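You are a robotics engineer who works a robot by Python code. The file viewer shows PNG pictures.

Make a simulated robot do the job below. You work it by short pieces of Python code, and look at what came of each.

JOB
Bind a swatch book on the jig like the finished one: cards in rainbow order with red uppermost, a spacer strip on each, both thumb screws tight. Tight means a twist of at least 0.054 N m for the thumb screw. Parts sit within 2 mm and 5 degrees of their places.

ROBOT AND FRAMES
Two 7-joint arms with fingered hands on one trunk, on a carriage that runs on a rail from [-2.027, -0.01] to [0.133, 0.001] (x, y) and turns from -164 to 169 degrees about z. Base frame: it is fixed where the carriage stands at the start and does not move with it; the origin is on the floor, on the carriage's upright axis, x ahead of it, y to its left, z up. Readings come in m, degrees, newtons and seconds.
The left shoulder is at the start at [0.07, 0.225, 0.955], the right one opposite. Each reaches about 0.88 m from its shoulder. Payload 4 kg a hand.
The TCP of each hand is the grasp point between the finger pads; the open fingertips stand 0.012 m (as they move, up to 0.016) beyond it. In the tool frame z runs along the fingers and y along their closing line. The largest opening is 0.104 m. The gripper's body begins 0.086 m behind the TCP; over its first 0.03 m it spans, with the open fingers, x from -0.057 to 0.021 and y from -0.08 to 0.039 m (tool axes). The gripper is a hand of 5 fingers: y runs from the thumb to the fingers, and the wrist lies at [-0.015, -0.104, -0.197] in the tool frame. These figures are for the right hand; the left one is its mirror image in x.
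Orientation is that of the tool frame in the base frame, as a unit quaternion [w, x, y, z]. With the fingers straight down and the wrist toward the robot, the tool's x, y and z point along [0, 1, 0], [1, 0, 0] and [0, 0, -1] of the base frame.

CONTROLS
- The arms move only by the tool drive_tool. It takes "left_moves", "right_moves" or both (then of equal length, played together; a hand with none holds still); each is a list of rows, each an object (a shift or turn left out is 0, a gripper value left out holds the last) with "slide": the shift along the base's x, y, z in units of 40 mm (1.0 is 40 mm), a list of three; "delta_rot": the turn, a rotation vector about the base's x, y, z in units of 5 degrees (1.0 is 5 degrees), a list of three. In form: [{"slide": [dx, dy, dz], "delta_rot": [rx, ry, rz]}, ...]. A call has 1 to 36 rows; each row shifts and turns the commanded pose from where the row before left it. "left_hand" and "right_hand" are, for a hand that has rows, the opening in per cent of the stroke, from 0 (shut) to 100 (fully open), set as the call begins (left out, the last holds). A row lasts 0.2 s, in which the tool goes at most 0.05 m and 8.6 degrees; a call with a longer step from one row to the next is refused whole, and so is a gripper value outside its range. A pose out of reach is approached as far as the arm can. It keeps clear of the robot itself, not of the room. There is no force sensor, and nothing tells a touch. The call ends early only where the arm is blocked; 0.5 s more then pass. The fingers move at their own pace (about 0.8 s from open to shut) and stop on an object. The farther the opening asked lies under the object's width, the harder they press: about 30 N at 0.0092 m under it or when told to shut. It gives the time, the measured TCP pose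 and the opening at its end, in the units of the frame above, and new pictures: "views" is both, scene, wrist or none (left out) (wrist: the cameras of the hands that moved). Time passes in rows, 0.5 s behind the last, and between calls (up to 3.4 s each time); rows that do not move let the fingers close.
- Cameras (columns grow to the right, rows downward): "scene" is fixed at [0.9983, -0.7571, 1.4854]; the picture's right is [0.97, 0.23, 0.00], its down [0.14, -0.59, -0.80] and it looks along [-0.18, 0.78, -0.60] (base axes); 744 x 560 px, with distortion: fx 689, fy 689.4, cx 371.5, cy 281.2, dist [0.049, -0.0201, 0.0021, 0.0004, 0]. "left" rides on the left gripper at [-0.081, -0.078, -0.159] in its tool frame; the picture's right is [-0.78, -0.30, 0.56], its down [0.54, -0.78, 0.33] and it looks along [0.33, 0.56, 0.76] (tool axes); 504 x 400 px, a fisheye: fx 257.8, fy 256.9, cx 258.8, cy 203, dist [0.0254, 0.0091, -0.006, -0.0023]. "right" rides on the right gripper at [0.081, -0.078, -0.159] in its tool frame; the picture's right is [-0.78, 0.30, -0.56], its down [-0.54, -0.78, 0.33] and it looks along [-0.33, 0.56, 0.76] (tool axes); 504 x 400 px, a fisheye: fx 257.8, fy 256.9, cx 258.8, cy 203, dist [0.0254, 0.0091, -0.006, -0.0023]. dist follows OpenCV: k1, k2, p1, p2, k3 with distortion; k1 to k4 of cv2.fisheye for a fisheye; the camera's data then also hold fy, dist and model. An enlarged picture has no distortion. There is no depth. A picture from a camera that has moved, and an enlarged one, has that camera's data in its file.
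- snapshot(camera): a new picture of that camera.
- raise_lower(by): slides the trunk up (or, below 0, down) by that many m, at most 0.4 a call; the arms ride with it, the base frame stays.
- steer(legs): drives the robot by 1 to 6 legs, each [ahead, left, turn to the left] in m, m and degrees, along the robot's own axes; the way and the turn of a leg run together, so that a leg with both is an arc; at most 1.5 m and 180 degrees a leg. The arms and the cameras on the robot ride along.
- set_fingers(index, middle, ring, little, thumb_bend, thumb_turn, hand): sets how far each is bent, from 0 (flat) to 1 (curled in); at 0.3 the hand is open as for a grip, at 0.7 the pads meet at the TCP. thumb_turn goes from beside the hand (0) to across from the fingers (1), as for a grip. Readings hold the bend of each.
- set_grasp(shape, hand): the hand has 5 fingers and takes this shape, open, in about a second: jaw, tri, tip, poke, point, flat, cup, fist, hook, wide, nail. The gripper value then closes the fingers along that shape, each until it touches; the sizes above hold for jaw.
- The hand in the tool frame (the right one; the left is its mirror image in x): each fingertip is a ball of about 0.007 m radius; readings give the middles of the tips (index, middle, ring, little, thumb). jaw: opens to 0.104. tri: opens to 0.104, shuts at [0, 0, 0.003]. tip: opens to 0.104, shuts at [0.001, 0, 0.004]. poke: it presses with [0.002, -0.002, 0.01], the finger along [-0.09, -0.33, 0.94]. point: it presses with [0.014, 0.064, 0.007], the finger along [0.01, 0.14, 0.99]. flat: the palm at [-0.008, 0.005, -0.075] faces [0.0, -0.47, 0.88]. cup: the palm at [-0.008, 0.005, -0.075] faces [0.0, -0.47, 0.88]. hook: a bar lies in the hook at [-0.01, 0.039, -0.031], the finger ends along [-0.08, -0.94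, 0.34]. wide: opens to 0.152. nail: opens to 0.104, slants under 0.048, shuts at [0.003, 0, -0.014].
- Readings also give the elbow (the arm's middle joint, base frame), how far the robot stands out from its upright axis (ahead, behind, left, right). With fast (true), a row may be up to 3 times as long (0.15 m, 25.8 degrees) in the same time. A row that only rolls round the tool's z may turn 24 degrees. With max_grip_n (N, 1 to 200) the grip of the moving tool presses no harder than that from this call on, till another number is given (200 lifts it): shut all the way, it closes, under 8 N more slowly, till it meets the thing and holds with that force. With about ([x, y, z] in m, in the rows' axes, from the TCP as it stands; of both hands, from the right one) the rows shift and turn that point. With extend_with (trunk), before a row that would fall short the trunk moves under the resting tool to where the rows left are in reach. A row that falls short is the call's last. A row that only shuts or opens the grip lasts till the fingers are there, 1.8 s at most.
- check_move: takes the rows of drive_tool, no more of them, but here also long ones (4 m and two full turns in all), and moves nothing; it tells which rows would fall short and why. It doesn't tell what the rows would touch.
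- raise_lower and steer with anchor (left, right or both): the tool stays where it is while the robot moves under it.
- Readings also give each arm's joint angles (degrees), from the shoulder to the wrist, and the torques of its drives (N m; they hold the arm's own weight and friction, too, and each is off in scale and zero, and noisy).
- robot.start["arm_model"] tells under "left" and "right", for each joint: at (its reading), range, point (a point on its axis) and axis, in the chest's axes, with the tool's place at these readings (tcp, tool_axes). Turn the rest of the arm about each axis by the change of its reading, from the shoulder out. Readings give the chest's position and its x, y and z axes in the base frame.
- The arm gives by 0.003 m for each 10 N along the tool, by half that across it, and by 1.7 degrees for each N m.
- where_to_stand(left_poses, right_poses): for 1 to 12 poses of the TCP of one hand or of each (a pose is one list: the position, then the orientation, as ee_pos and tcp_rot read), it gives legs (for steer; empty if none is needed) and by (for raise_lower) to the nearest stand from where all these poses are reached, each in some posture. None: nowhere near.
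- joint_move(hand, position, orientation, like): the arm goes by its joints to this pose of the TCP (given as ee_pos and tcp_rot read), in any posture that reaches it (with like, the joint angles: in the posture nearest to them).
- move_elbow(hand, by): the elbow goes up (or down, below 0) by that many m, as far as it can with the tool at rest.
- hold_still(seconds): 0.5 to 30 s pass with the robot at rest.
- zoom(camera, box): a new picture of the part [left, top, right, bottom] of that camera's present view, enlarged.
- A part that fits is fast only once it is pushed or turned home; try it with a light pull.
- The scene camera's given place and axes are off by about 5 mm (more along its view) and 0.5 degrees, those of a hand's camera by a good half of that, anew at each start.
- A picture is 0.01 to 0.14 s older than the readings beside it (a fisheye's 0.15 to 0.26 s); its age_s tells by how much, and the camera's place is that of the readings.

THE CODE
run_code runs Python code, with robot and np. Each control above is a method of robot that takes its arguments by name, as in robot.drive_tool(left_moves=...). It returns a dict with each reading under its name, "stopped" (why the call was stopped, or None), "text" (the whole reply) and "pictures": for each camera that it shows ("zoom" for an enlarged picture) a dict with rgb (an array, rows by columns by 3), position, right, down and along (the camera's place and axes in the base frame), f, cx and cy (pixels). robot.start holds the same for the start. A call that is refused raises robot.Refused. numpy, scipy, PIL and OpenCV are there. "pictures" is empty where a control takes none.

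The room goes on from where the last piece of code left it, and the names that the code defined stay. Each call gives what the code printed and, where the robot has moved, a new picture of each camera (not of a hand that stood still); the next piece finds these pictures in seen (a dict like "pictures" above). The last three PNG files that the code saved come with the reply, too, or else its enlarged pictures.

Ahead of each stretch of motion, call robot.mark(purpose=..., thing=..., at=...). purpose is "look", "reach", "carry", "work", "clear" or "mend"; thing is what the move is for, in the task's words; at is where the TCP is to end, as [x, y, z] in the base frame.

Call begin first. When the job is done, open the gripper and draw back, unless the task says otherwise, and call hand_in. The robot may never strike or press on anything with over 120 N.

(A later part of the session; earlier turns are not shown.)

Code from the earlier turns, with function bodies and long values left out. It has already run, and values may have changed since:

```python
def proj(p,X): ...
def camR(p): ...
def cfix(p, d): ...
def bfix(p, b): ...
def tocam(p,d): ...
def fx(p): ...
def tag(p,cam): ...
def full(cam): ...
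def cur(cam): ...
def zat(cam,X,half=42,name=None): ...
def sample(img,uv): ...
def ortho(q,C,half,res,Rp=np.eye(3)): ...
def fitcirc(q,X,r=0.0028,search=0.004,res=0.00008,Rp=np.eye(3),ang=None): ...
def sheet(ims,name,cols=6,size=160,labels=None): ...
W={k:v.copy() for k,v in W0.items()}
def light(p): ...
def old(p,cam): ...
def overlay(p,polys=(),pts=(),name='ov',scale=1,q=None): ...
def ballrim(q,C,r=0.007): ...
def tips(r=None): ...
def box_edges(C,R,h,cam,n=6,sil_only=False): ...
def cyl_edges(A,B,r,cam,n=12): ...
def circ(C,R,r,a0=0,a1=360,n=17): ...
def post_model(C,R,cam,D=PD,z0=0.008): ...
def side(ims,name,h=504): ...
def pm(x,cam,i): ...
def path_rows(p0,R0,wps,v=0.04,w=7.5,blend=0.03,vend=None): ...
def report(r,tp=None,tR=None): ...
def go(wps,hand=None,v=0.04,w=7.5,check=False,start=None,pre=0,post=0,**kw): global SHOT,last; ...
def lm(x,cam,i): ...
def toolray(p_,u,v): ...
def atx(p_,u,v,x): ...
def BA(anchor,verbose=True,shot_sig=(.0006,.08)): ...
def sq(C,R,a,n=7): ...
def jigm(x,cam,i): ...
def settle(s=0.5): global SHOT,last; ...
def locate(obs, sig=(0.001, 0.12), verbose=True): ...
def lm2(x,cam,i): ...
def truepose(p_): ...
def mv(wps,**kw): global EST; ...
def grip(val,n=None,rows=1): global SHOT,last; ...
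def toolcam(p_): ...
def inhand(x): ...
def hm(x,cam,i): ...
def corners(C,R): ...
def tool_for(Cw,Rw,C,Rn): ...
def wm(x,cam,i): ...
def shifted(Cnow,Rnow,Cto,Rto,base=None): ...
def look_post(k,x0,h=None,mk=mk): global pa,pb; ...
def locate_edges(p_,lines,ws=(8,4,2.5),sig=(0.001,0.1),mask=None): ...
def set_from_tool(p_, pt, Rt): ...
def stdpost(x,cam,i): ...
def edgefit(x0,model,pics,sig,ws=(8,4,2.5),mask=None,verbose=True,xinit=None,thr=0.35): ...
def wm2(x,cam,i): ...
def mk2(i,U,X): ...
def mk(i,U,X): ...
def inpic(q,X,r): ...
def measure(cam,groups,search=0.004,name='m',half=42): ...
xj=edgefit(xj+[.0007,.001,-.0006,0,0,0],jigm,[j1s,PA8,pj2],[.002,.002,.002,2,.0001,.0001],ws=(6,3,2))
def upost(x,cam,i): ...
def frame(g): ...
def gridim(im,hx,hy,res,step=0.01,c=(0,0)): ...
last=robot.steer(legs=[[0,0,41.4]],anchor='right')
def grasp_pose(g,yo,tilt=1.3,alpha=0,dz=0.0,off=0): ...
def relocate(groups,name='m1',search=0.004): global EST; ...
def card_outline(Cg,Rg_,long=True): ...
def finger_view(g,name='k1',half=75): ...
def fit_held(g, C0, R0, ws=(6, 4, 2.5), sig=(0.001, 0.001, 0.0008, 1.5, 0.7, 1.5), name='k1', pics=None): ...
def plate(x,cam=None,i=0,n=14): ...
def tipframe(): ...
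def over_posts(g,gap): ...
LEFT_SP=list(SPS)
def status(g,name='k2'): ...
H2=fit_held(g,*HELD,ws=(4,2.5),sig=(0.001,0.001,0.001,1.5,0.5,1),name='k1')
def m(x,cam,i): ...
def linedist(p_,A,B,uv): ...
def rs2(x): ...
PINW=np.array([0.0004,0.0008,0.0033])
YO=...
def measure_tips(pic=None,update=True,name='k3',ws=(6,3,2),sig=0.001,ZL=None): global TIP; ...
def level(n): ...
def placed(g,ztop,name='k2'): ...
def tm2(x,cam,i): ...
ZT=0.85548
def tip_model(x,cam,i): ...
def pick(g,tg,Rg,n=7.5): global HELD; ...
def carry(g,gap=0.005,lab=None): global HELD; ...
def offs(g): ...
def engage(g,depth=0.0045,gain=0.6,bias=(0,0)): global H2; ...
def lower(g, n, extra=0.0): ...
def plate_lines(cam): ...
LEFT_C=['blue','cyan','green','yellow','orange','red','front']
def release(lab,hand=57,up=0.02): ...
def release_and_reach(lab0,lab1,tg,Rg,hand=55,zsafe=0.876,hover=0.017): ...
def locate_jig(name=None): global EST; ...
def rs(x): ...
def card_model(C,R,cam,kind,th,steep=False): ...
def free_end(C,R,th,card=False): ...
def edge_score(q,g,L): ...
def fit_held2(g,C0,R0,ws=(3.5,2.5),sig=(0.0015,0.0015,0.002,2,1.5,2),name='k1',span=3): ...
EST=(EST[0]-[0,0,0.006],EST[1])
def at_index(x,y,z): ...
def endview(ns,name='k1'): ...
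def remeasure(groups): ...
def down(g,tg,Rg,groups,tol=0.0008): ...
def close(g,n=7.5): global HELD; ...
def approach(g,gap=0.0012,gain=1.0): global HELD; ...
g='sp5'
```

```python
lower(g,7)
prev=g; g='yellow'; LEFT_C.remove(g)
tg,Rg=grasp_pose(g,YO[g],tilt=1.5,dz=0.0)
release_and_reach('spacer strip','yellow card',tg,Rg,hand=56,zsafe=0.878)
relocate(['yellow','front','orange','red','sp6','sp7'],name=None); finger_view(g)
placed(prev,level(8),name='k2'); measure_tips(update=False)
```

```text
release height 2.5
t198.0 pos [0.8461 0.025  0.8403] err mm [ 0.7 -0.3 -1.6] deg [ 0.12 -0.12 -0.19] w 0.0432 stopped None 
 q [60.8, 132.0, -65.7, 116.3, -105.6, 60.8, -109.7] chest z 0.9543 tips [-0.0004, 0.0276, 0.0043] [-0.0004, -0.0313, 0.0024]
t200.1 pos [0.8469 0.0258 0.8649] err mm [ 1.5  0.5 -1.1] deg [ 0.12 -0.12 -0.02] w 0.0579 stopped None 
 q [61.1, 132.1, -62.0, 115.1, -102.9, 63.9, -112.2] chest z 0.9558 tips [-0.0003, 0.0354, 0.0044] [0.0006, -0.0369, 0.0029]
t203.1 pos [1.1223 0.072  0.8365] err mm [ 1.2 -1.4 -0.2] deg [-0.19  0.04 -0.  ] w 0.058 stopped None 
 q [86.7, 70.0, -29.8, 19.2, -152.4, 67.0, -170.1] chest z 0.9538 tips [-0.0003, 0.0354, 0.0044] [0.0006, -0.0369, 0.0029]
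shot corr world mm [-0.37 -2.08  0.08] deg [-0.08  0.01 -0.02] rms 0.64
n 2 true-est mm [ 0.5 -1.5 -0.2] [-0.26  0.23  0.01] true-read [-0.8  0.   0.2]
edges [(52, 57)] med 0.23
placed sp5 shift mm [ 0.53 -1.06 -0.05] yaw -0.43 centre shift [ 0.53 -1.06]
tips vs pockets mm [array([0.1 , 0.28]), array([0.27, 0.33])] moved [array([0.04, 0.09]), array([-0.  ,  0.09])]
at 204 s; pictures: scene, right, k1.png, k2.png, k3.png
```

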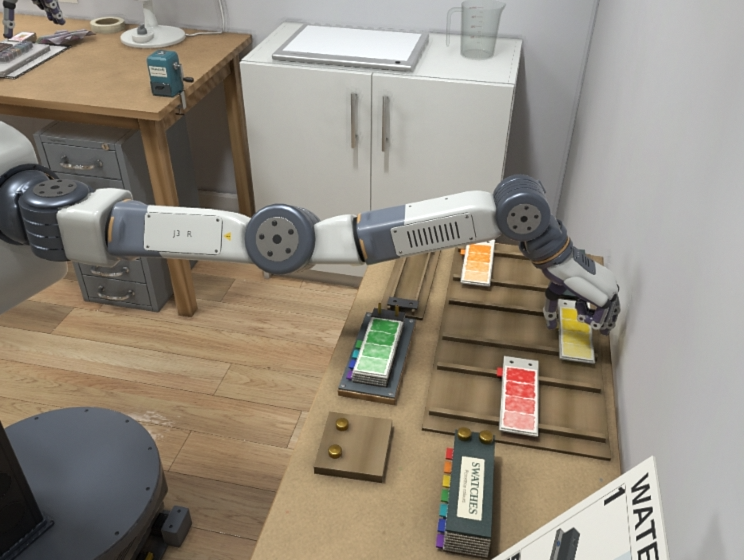

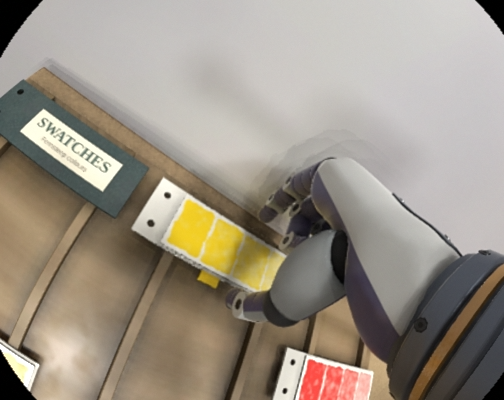

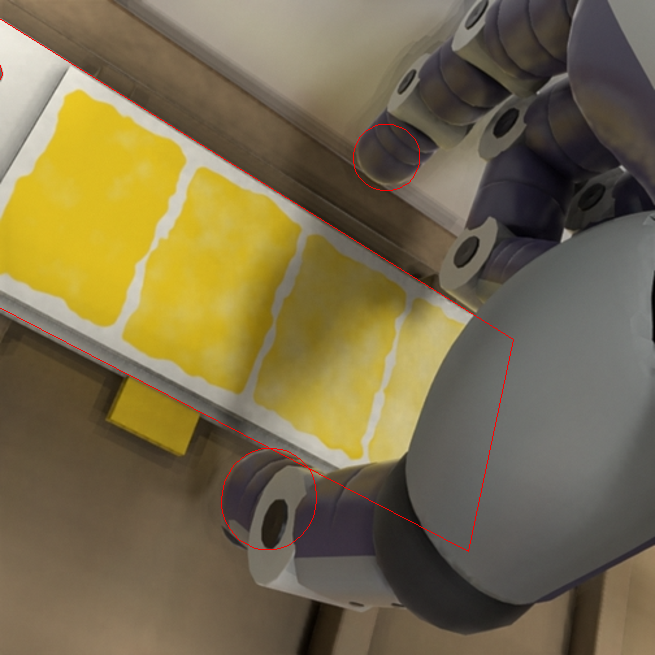

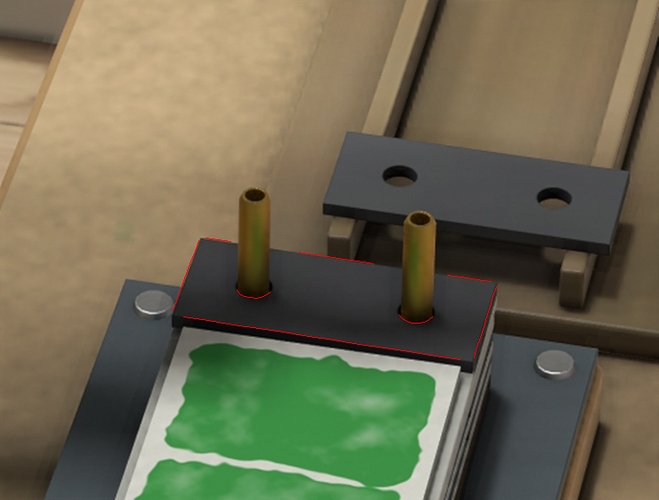

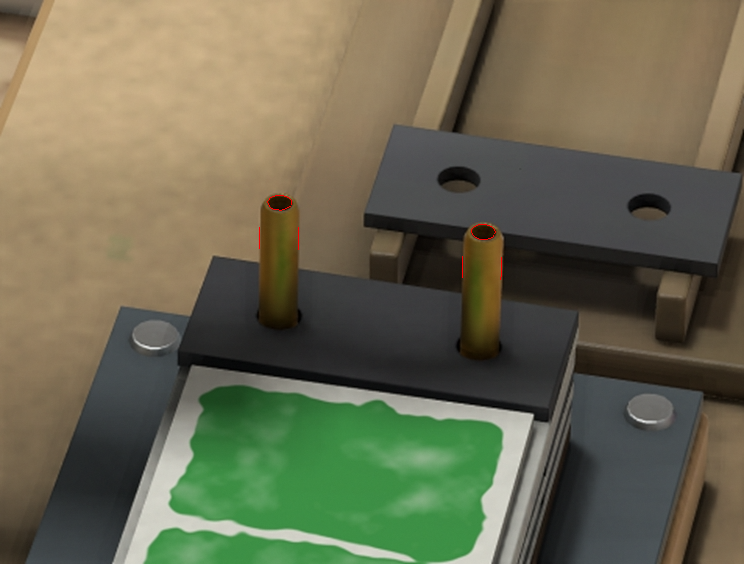

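```python
measure_tips(name=None)
```

```text
tips vs pockets mm [array([0.1 , 0.28]), array([0.27, 0.34])] moved [array([0.05, 0.09]), array([-0.  ,  0.09])]
at 204 s; pictures: 1121_zoom.png
```

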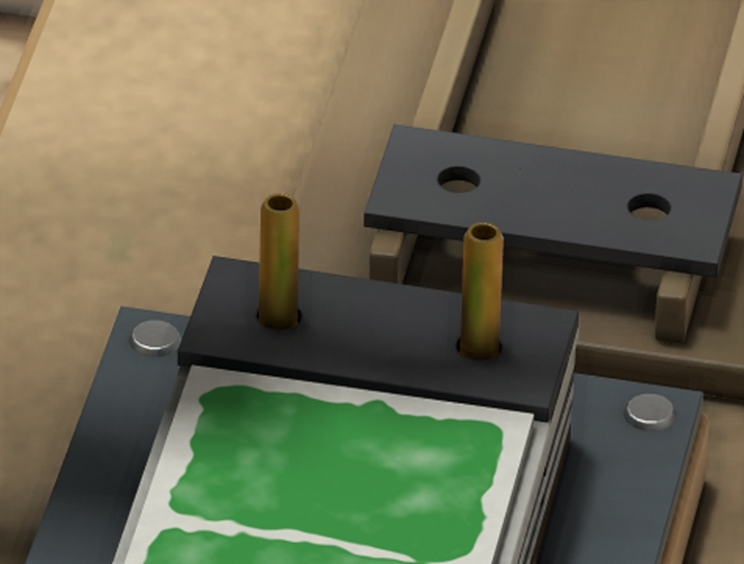

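```python
def measure(cam,groups,search=0.004,name='m',half=42):
    ims=[];lab=[];out=[]
    for g in groups:
        ks=[g+'L',g+'R'] if g+'L' in W else [g]
        kk=[k for k in ks if inpic(fx(cur(cam)),W[k],0.006)]
        if not kk: continue
        Xm=np.mean([W[k] for k in kk],0)
        p=zat(cam,Xm,half); q=fx(p)
        for k in kk:
            if not inpic(q,W[k],0.005): continue
            Xn,rr,s,vis=fitcirc(q,W[k],0.00283,search); ok=0.00255<rr<0.0031 and s>1.15
            if ok: out.append((k,light(p),*proj(q,Xn)[0]))
            ims.append(vis); lab.append('%s r%.2f s%.2f\n%s %s'%(k,rr*1e3,s,np.round((Xn-W[k])[:2]*1e3,1),'' if ok else 'BAD'))
    if name and ims: sheet(ims,name,labels=lab,cols=8,size=120)
    return out
relocate(['yellow','front','red'],name='m1')
def scene_fingers(name='k2',half=26):
    p_=zat('scene',EST[0]+EST[1]@PINW,half); T=EST[0]+(np.array(last['right_fingertips'])+[0,0.001,0])@EST[1].T
    return overlay(p_,[ballrim(fx(p_),T[i],r_) for i,r_ in ((0,.007),(4,.008))],name=name)
scene_fingers()
```

```text
shot corr world mm [-0.63 -2.42  0.11] deg [ 0.02 -0.05 -0.01] rms 0.65
n 4 true-est mm [-0.1 -0.1 -0. ] [ 0.1  -0.06  0.01] true-read [-0.8 -0.1  0.2]
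at 204 s; pictures: m1.png, k2.png
```

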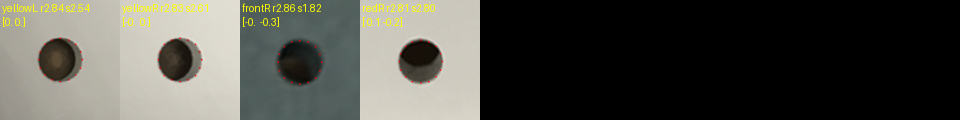

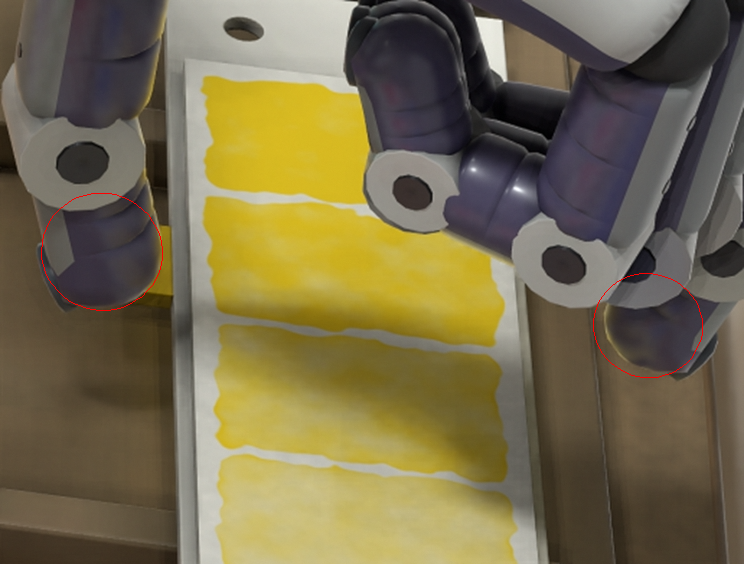

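```python
down(g,tg,Rg,['yellow','front','red'],tol=0.0006); finger_view(g); scene_fingers()
```

```text
t204.7 pos [1.1218 0.0751 0.8202] err mm [0.7 1.7 0.5] deg [-0.18  0.04 -0.08] w 0.058 stopped None 
 q [81.7, 72.0, -36.0, 22.2, -143.2, 65.8, -166.9] chest z 0.954 tips [-0.0003, 0.0354, 0.0044] [0.0006, -0.0369, 0.0029]
shot corr world mm [-0.26 -2.5   0.57] deg [-0.1  -0.02  0.06] rms 0.7
n 4 true-est mm [-0.2  1.3 -0. ] [-0.2   0.22 -0.  ] true-read [-0.9 -0.3 -0.6]
balls in part frame mm [array([ 35.9, -72.2,   0.2]), array([-36.1, -72.2,  -0.4])]
at 205 s; pictures: scene, right, k1.png, k2.png
```

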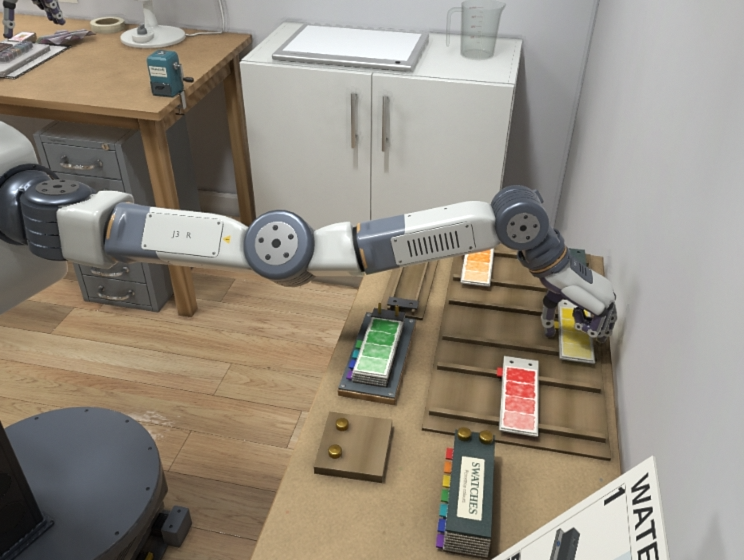

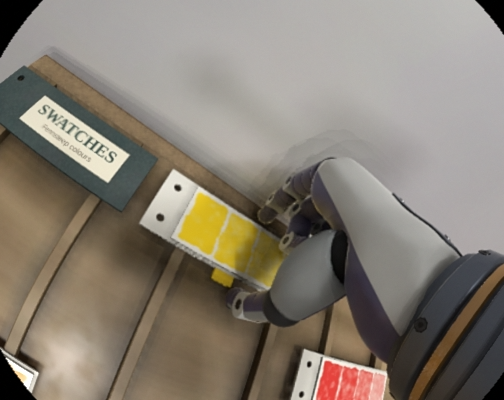

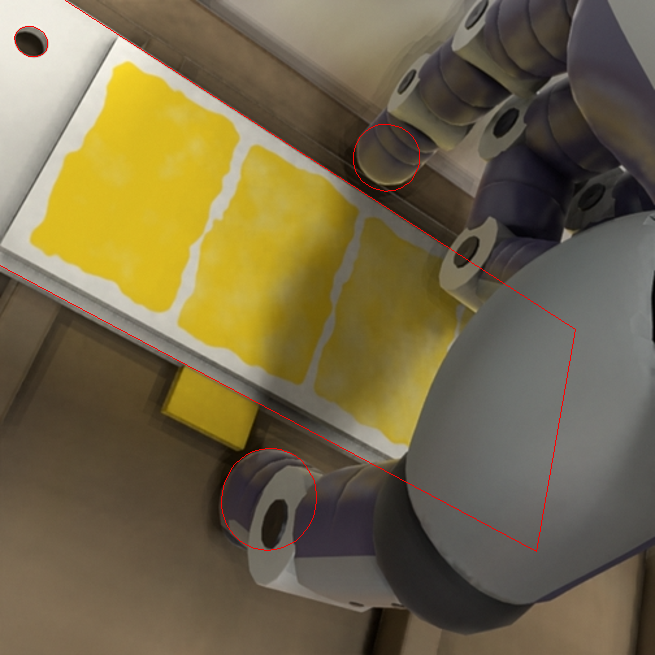

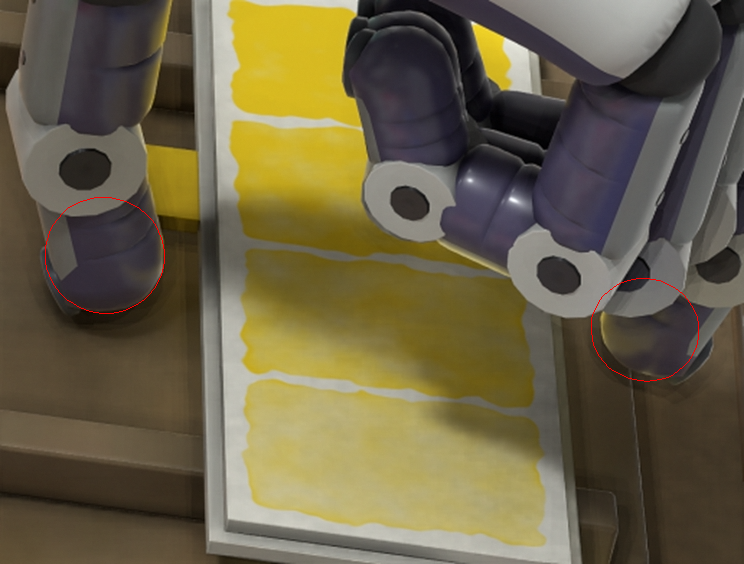

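```python
Cg,Rg_=frame(g)
p_=zat('right',Cg+Rg_@[-0.03,-0.064,0],28); q=fx(p_)
L=[Cg+np.array([[-.024,-.048,0],[-.032,-.048,0],[-.032,-.064,0],[-.024,-.064,0]])@Rg_.T]
T=EST[0]+(np.array(last['right_fingertips'])+[0,0.001,0])@EST[1].T
overlay(p_,L+[ballrim(q,T[4],0.008),ballrim(q,T[4],0.0075)],name='k1')
print((Rg_.T@(T[4]-Cg)*1e3).round(1))
```

```text
[-36.8 -72.   -1.7]
at 205 s; pictures: k1.png
```

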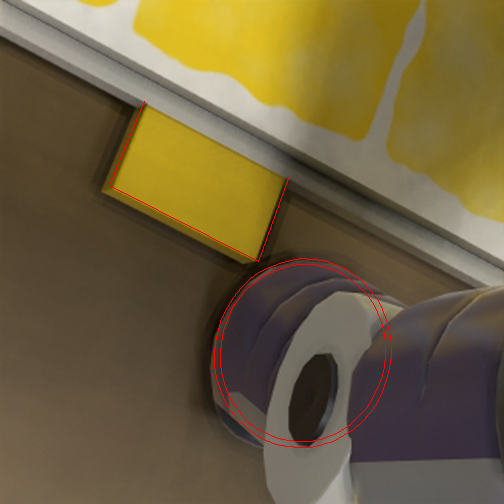

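```python
close(g); carry(g,gap=0.008)
```

```text
t206.4 pos [1.1218 0.0751 0.8203] err mm [0.9 0.4 0.6] deg [ 0.01 -0.18  0.  ] w 0.0429 stopped None 
 q [81.8, 72.0, -35.9, 22.2, -143.2, 65.8, -166.9] chest z 0.954 tips [-0.0005, 0.028, 0.004] [0.0, -0.0302, 0.0029]
t209.7 pos [ 0.8453 -0.0405  0.8683] err mm [0.2 0.6 0.3] deg [ 0.11 -0.42 -0.16] w 0.042 stopped None 
 q [75.4, 134.8, -66.6, 114.4, -106.5, 74.1, -124.7] chest z 0.9528 tips [-0.0003, 0.0264, 0.0039] [0.0, -0.0302, 0.0029]
n 2 refine [-0.07 -0.01  0.22] [ 0.   -0.    0.08] true-est mm [-0.   0.9  0.8] [ 0.01 -0.1  -0.18] true-read [-0.4  0.3  0.4]
edges [(80, 84), (36, 36), (79, 84)] med 0.26
held: pitch seen 25.18 shift mm [-0.1  -0.62 -6.  ] deg [-4.81 -0.43 -0.07]
hole bottom - tip mm [0.2  0.13 2.69] [0.03 0.02 2.94] tilt [-4.8  -0.57 -0.25]
at 210 s; pictures: scene, right, k1.png, k2.png
```

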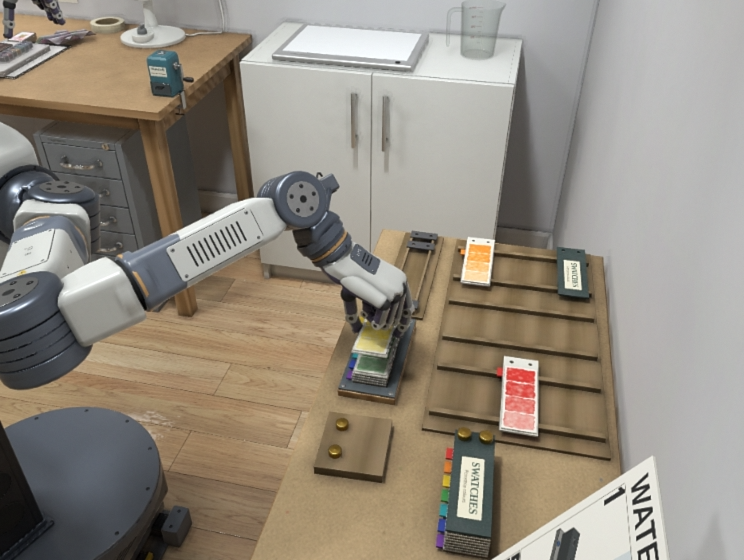

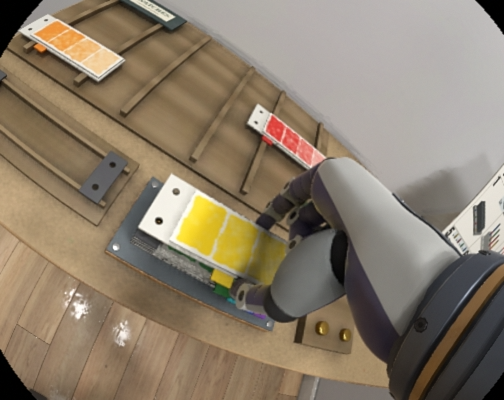

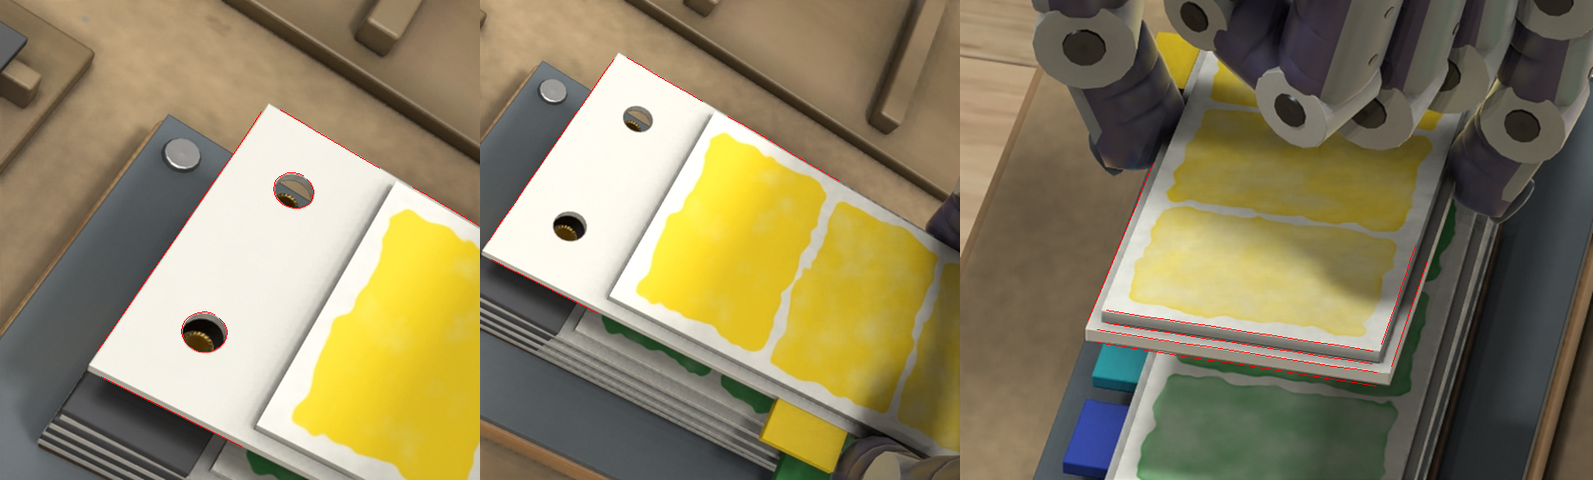

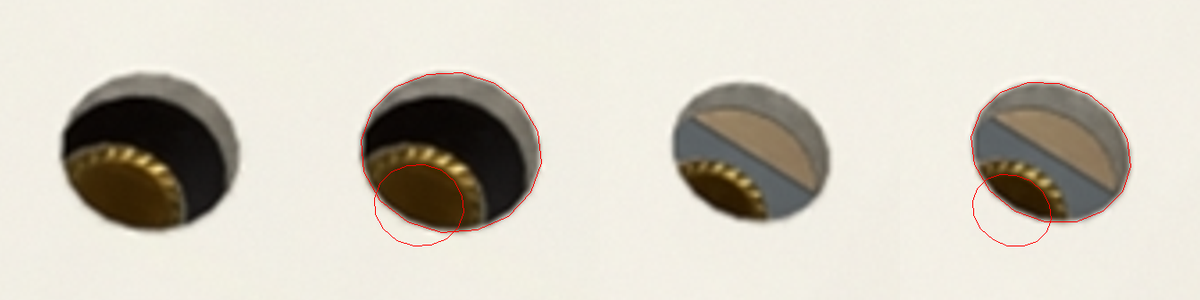

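```python
approach(g,gap=0.002)
```

```text
t211.5 pos [ 0.8465 -0.041   0.8625] err mm [ 1.2 -0.1  0.6] deg [-0.   -0.4   0.05] w 0.0418 stopped None 
 q [78.4, 136.5, -69.3, 113.9, -104.3, 70.5, -125.8] chest z 0.9528 tips [-0.0003, 0.0264, 0.0039] [0.0, -0.0302, 0.0029]
n 2 refine [-0.   -0.03 -0.08] [ 0. -0.  0.] true-est mm [-0.5 -1.2  0.3] [ 0.04 -0.16  0.13] true-read [-1.7 -1.2 -0.5]
edges [(79, 84), (36, 36), (79, 84)] med 0.3
held: pitch seen 26.02 shift mm [ 0.08  0.04 -0.26] deg [-0.22 -0.04 -0.03]
hole bottom - tip mm [-0.52 -1.2   2.03] [-0.69 -1.16  2.12] tilt [-0.18 -0.2   0.09]
at 212 s; pictures: scene, right, k1.png, k2.png
```

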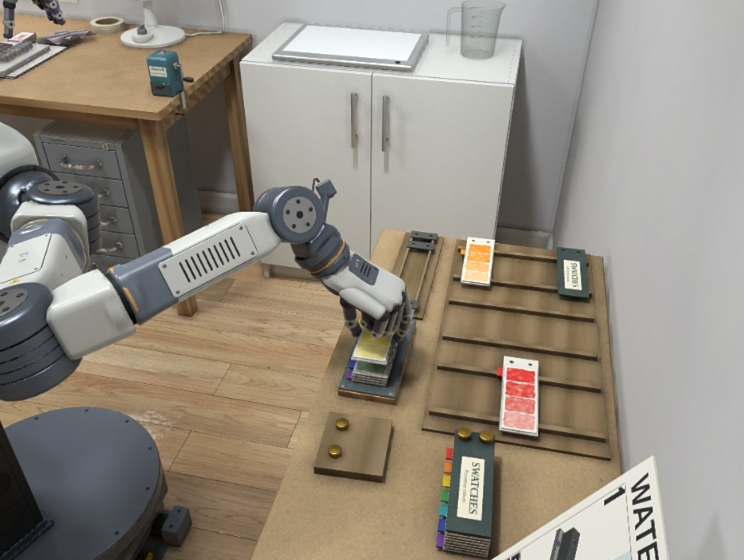

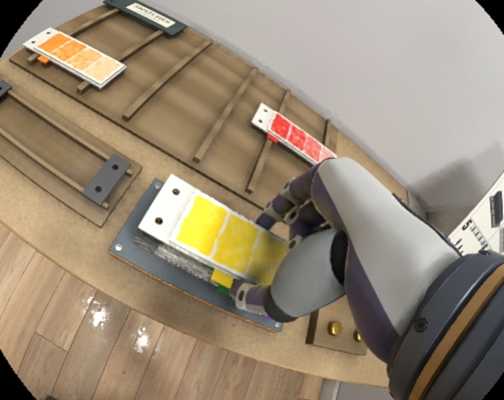

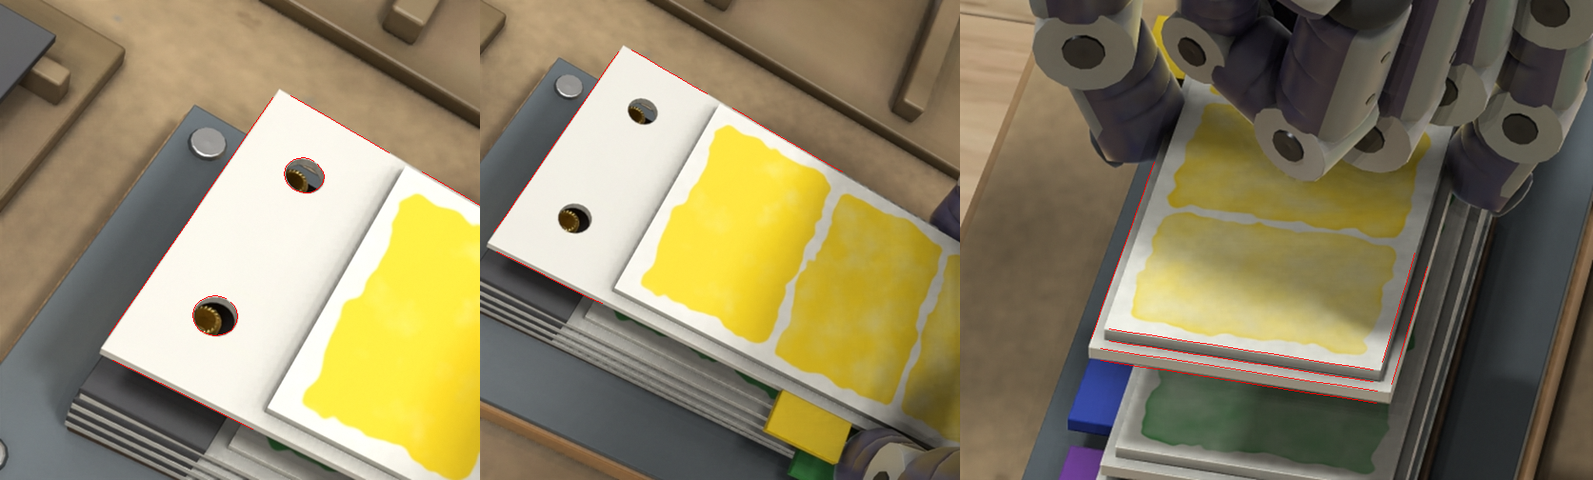

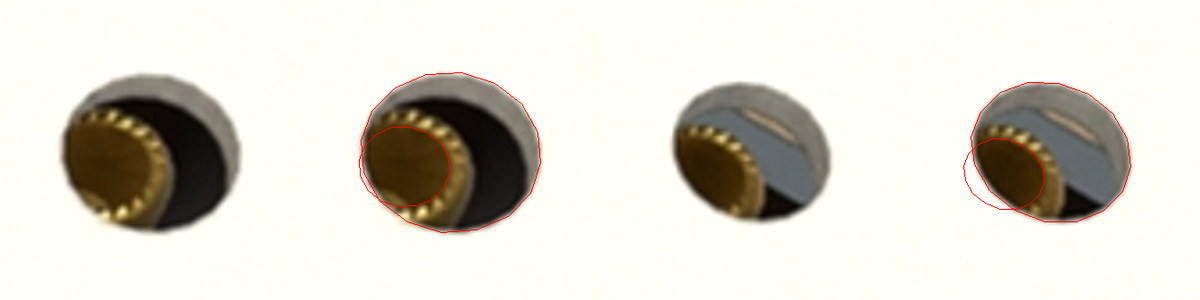

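```python
approach(g,gap=0.001,gain=0.75)
```

```text
t212.6 pos [ 0.8479 -0.0417  0.8597] err mm [ 2.7 -0.5 -1.2] deg [-0.22 -0.28  0.02] w 0.0418 stopped None 
 q [78.4, 136.3, -69.7, 113.8, -104.5, 70.2, -125.7] chest z 0.9528 tips [-0.0003, 0.0264, 0.0039] [0.0, -0.0302, 0.0029]
n 2 refine [-0.04 -0.1  -0.01] [-0.   -0.    0.02] true-est mm [ 0.7 -0.4 -0.6] [-0.25 -0.05  0.16] true-read [-1.8  0.1  0.6]
edges [(79, 84), (36, 36), (79, 84)] med 0.28
held: pitch seen 26.07 shift mm [-0.04 -0.02  0.07] deg [ 0.21 -0.06 -0.09]
hole bottom - tip mm [ 0.46 -0.73  0.16] [ 0.29 -0.7   0.2 ] tilt [-0.04 -0.11  0.07]
at 213 s; pictures: scene, k1.png, k2.png
```

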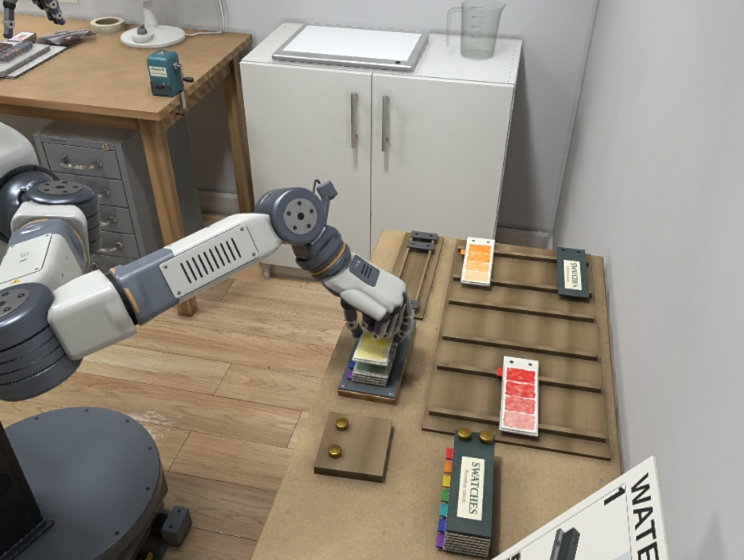

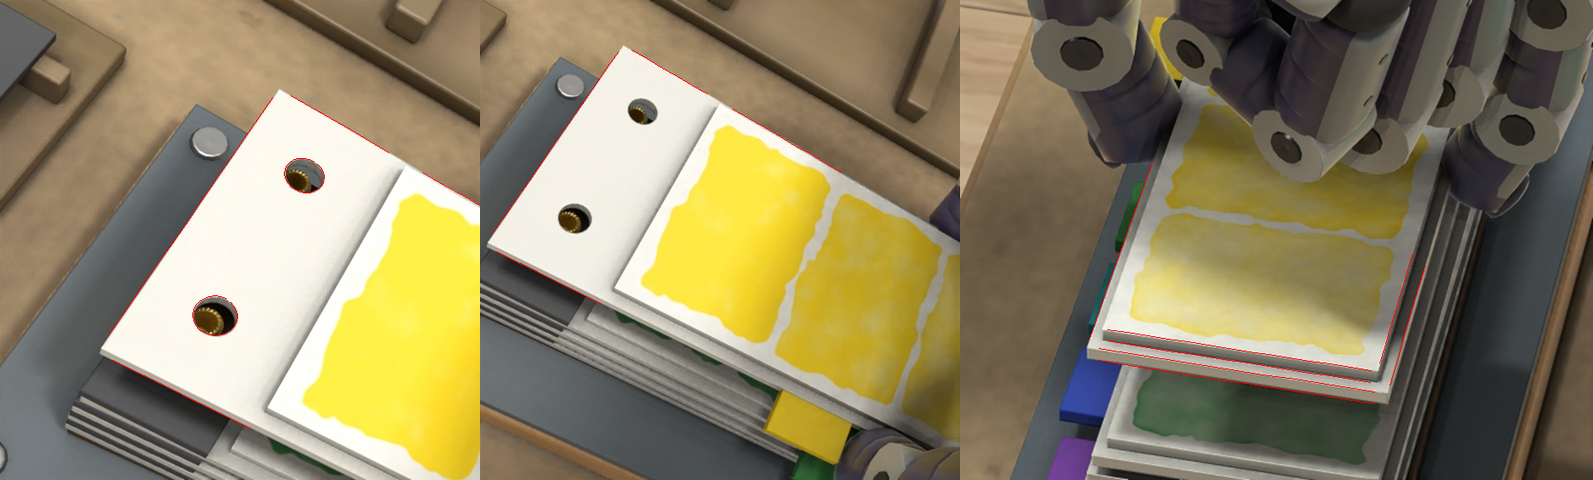

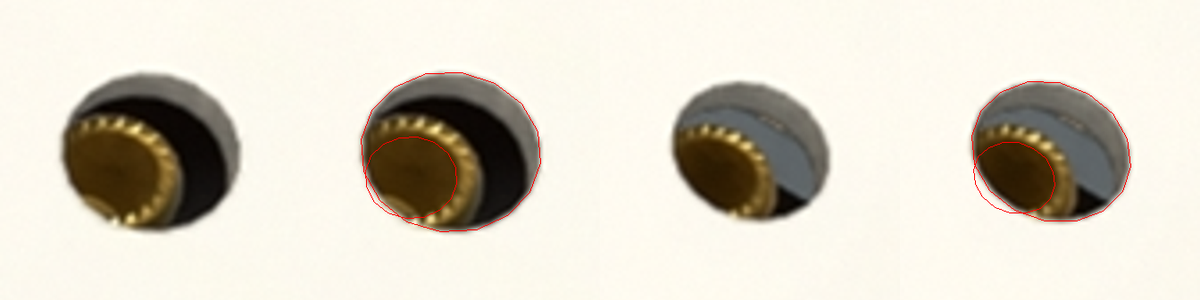

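```python
engage(g,depth=0.0045,gain=0.65)
```

```text
t214.3 pos [ 0.8459 -0.0403  0.8555] err mm [ 0.2  0.9 -0.2] deg [ 0.11 -0.31  0.02] w 0.0418 stopped None 
 q [79.5, 136.1, -70.6, 114.2, -105.4, 70.4, -125.4] chest z 0.9529 tips [-0.0003, 0.0264, 0.0039] [0.0, -0.0302, 0.0029]
n 2 refine [-0.05  0.02  0.03] [ 0.   -0.   -0.01] true-est mm [-0.2  0.8 -0.1] [ 0.1  -0.12 -0.04] true-read [-0.6  0.1  0.1]
edges [(78, 84), (36, 36), (79, 84)] med 0.27
held: pitch seen 26.18 shift mm [-0.07 -0.01  0.86] deg [0.45 0.11 0.11]
hole bottom - tip mm [ 0.04  0.57 -4.51] [-0.13  0.58 -4.41] tilt [ 0.06 -0.23  0.03]
at 215 s; pictures: scene, right, k1.png, k2.png
```

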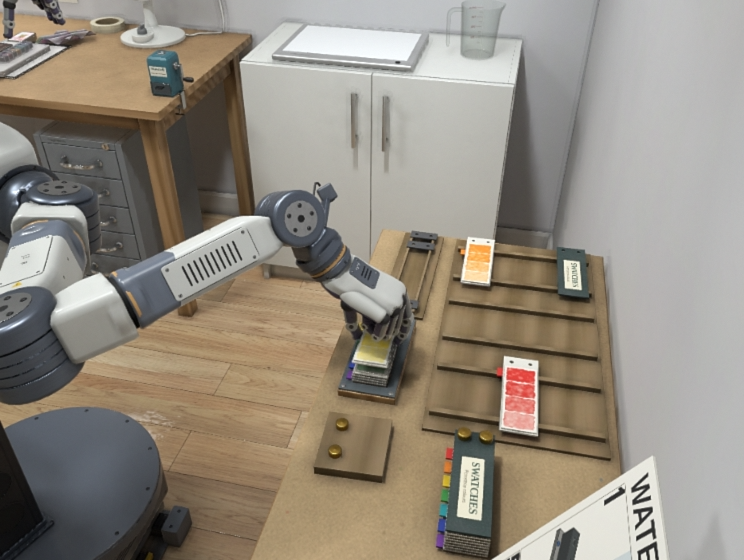

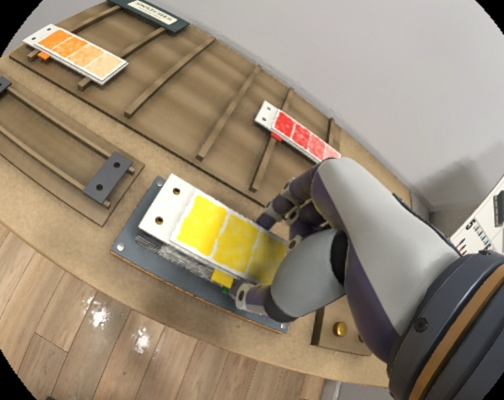

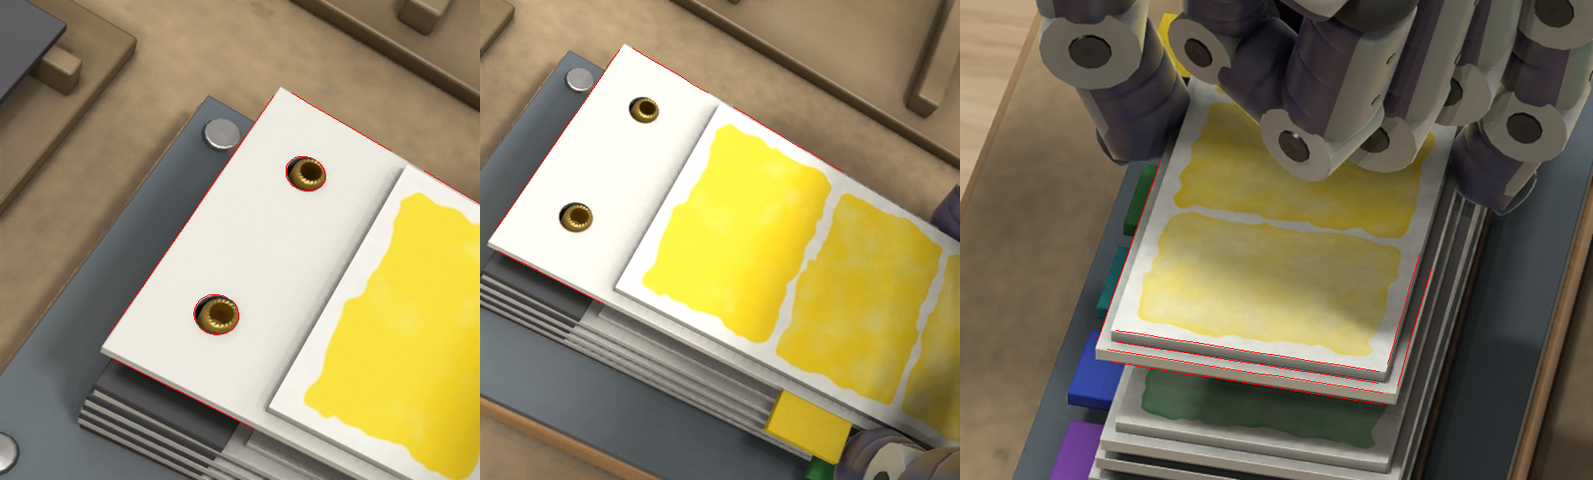

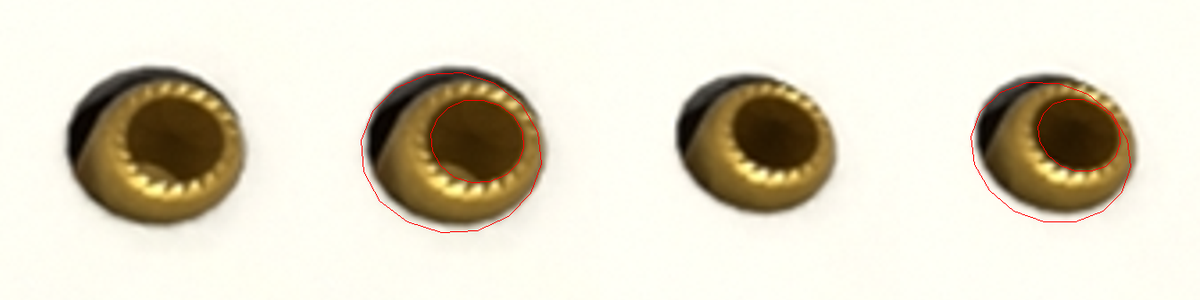

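```python
HELD=H2; lower(g,8,extra=0.0035)
prev=g; g='sp1'; LEFT_SP.remove(g)
tg,Rg=grasp_pose(g,-0.002,alpha=-8,tilt=0.5,dz=0.0002)
release_and_reach('yellow card','spacer strip',tg,Rg,hand=56,zsafe=0.880)
relocate(['sp1','sp6','sp7','orange','rivFL','rivFR'],name=None); finger_view(g)
placed(prev,level(9),name='k2')
zat('scene',np.r_[xj[:2],ZT]+[0,0.02,0],45,name='k3');
```

```text
release height 6.0
t216.0 pos [ 0.846  -0.041   0.8471] err mm [ 0.6 -0.  -0.9] deg [-0.07 -0.26 -0.1 ] w 0.0418 stopped None 
 q [79.7, 136.4, -72.2, 114.8, -106.3, 69.3, -124.8] chest z 0.9529 tips [-0.0003, 0.0264, 0.0039] [0.0, -0.0302, 0.0029]
t217.8 pos [ 0.8465 -0.0419  0.8677] err mm [ 1.1 -0.9 -0.3] deg [-0.07 -0.26 -0.1 ] w 0.0594 stopped None 
 q [78.5, 136.2, -68.3, 113.5, -103.8, 71.4, -126.3] chest z 0.9529 tips [0.0003, 0.0362, 0.0037] [-0.0003, -0.0384, 0.0031]
t219.8 pos [0.8573 0.0889 0.8355] err mm [ 0.6  0.3 -0.4] deg [ 0.22 -0.3  -0.19] w 0.0594 stopped None 
 q [60.5, 111.4, -56.3, 110.4, -116.3, 86.9, -109.6] chest z 0.9549 tips [0.0003, 0.0362, 0.0037] [-0.0003, -0.0384, 0.0031]
shot corr world mm [-0.09 -2.22 -0.43] deg [ 0.02  0.07 -0.02] rms 0.52
n 9 true-est mm [ 0.1 -0.5 -0.5] [ 0.3   0.01 -0.15] true-read [-0.5 -0.7 -0.2]
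edges [(41, 45), (30, 34)] med 0.18
placed yellow shift mm [ 0.52 -1.01 -0.  ] yaw 0.04 centre shift [ 0.57 -1.01]
at 220 s; pictures: scene, right, k1.png, k2.png, k3.png
```

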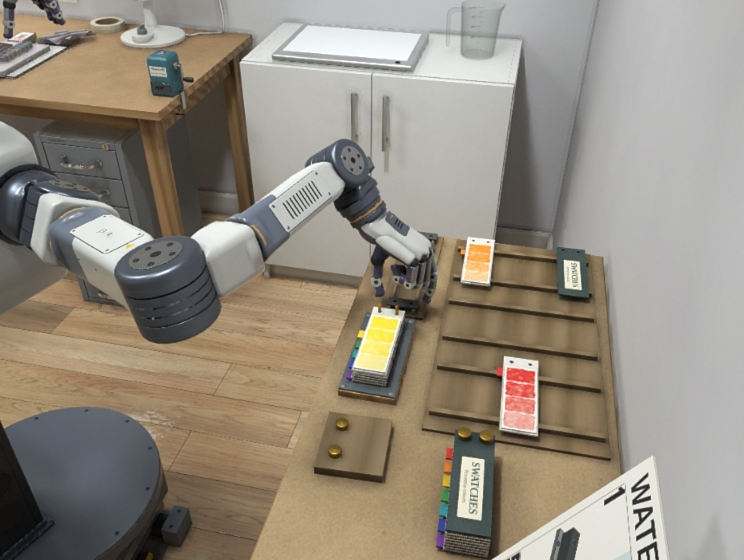

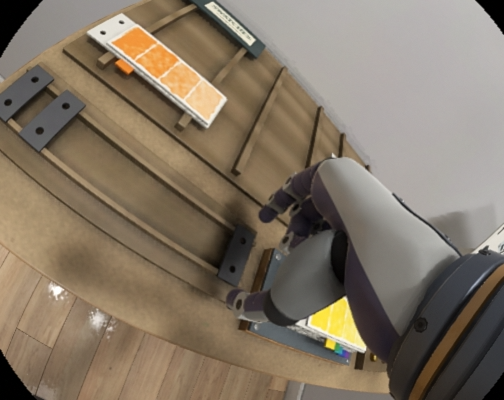

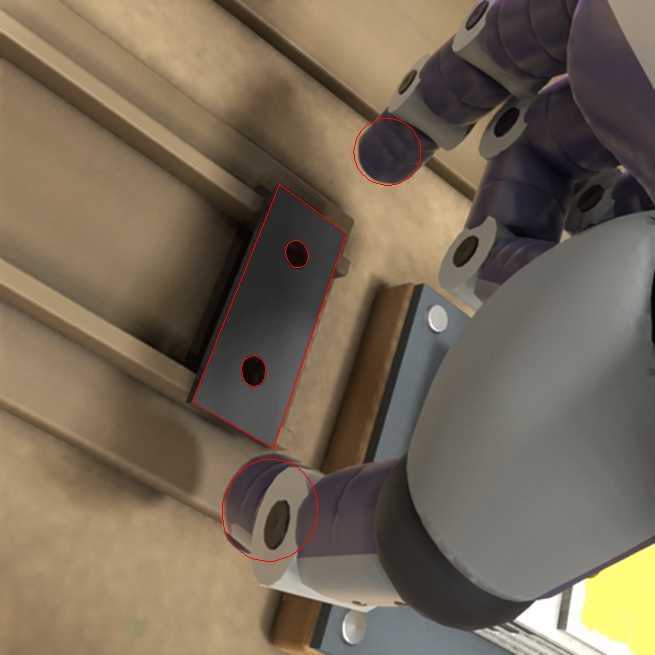

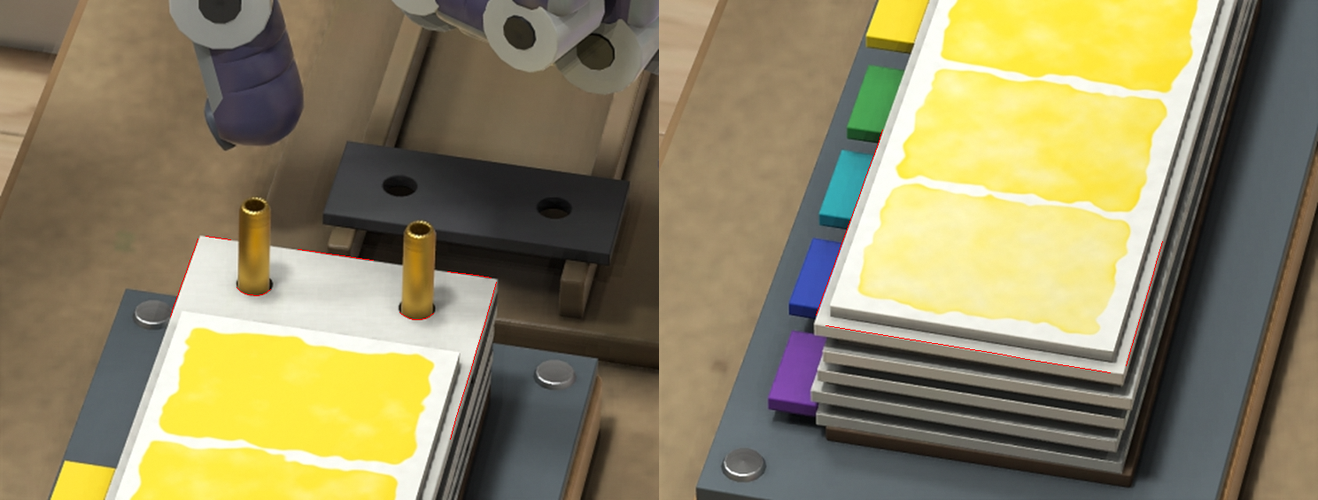

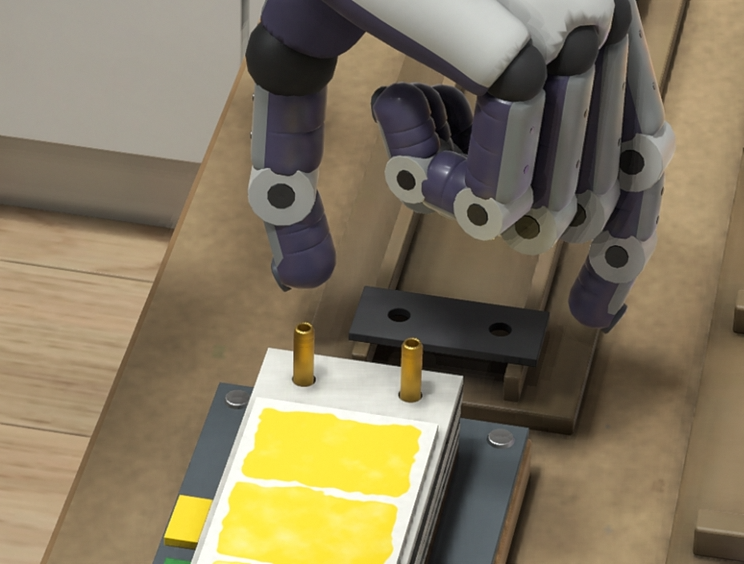

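```python
measure_tips(name=None)
down(g,tg,Rg,['sp1','sp6','sp7','orange','rivFL','rivFR'],tol=0.0006); finger_view(g)
```

```text
tips vs pockets mm [array([0.1 , 0.18]), array([0.25, 0.23])] moved [array([ 0.01, -0.1 ]), array([-0.03, -0.1 ])]
t221.3 pos [0.8582 0.0901 0.8176] err mm [ 1.5  1.5 -1.3] deg [ 0.22 -0.3  -0.19] w 0.0594 stopped None 
 q [59.7, 111.5, -58.6, 111.0, -117.3, 84.5, -107.6] chest z 0.9549 tips [0.0003, 0.0362, 0.0037] [-0.0003, -0.0384, 0.0031]
shot corr world mm [-0.62 -1.79 -0.99] deg [ 0.01 -0.04 -0.03] rms 0.58
n 8 true-est mm [-0.   0.8 -0.4] [ 0.28 -0.02 -0.16] true-read [-1.4 -0.7  0.9]
balls in part frame mm [array([36. , -1.3, -0.4]), array([-36. ,  -1.1,  -0.1])]
at 222 s; pictures: scene, right, k1.png
```

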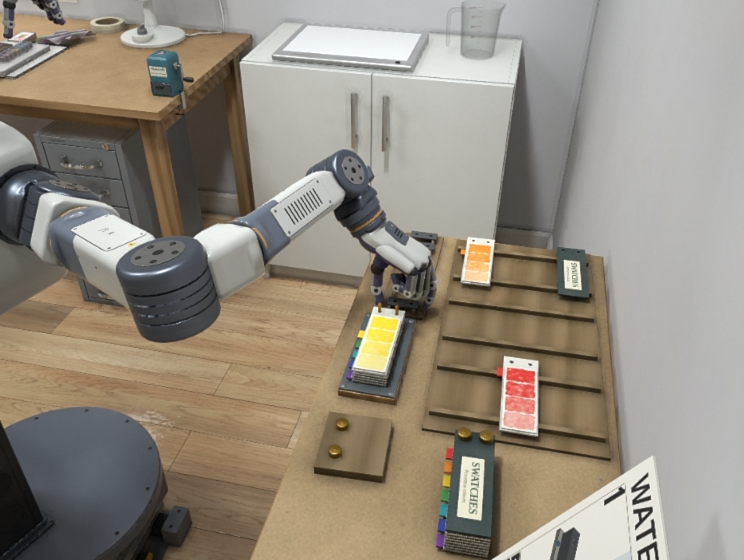

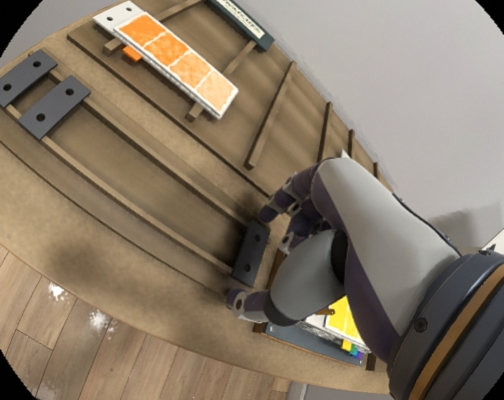

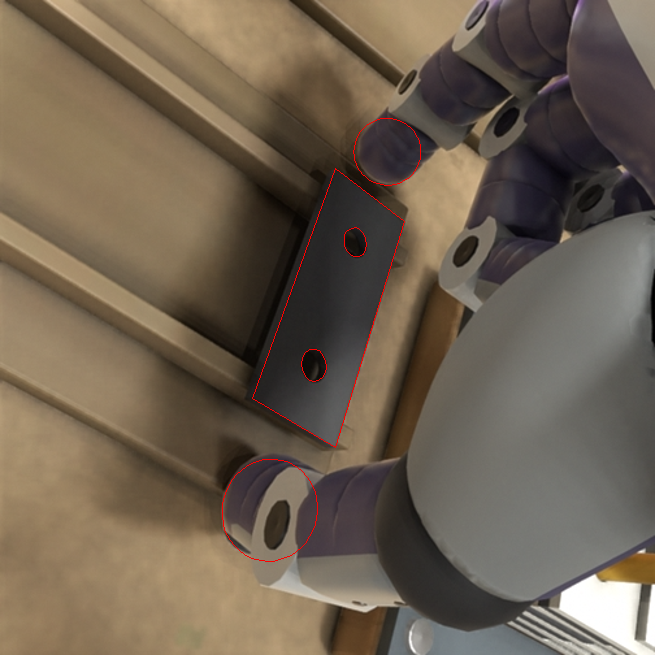

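```python
close(g); carry(g,gap=0.0055,lab='spacer strip')
```

```text
t223.4 pos [0.8581 0.09   0.8179] err mm [ 1.4  0.6 -0.6] deg [-0.07 -0.28 -0.03] w 0.0412 stopped None 
 q [59.7, 111.5, -58.6, 111.0, -117.3, 84.6, -107.6] chest z 0.955 tips [0.0002, 0.0282, 0.0039] [0.0003, -0.0311, 0.0032]
t225.5 pos [0.8452 0.0294 0.8658] err mm [ 0.6 -0.8  0.4] deg [-0.47  0.13 -0.1 ] w 0.0417 stopped None 
 q [66.2, 121.2, -58.4, 114.0, -111.8, 86.3, -116.1] chest z 0.9554 tips [-0.0004, 0.0271, 0.0033] [0.0003, -0.0311, 0.0032]
n 2 refine [-0.02  0.07 -0.1 ] [ 0.   -0.    0.01] true-est mm [-1.1 -0.4 -0.1] [-0.62  0.33  0.02] true-read [-1.5  0.4 -0.8]
edges [(69, 70), (38, 38)] med 0.24
held: pitch seen 25.96 shift mm [-0.65  0.15 -0.1 ] deg [-0.14 -0.04 -0.03]
hole bottom - tip mm [-1.66 -0.27  5.31] [-1.8  -0.28  5.17] tilt [-0.76  0.29 -0.01]
at 226 s; pictures: scene, right, k1.png, k2.png
```

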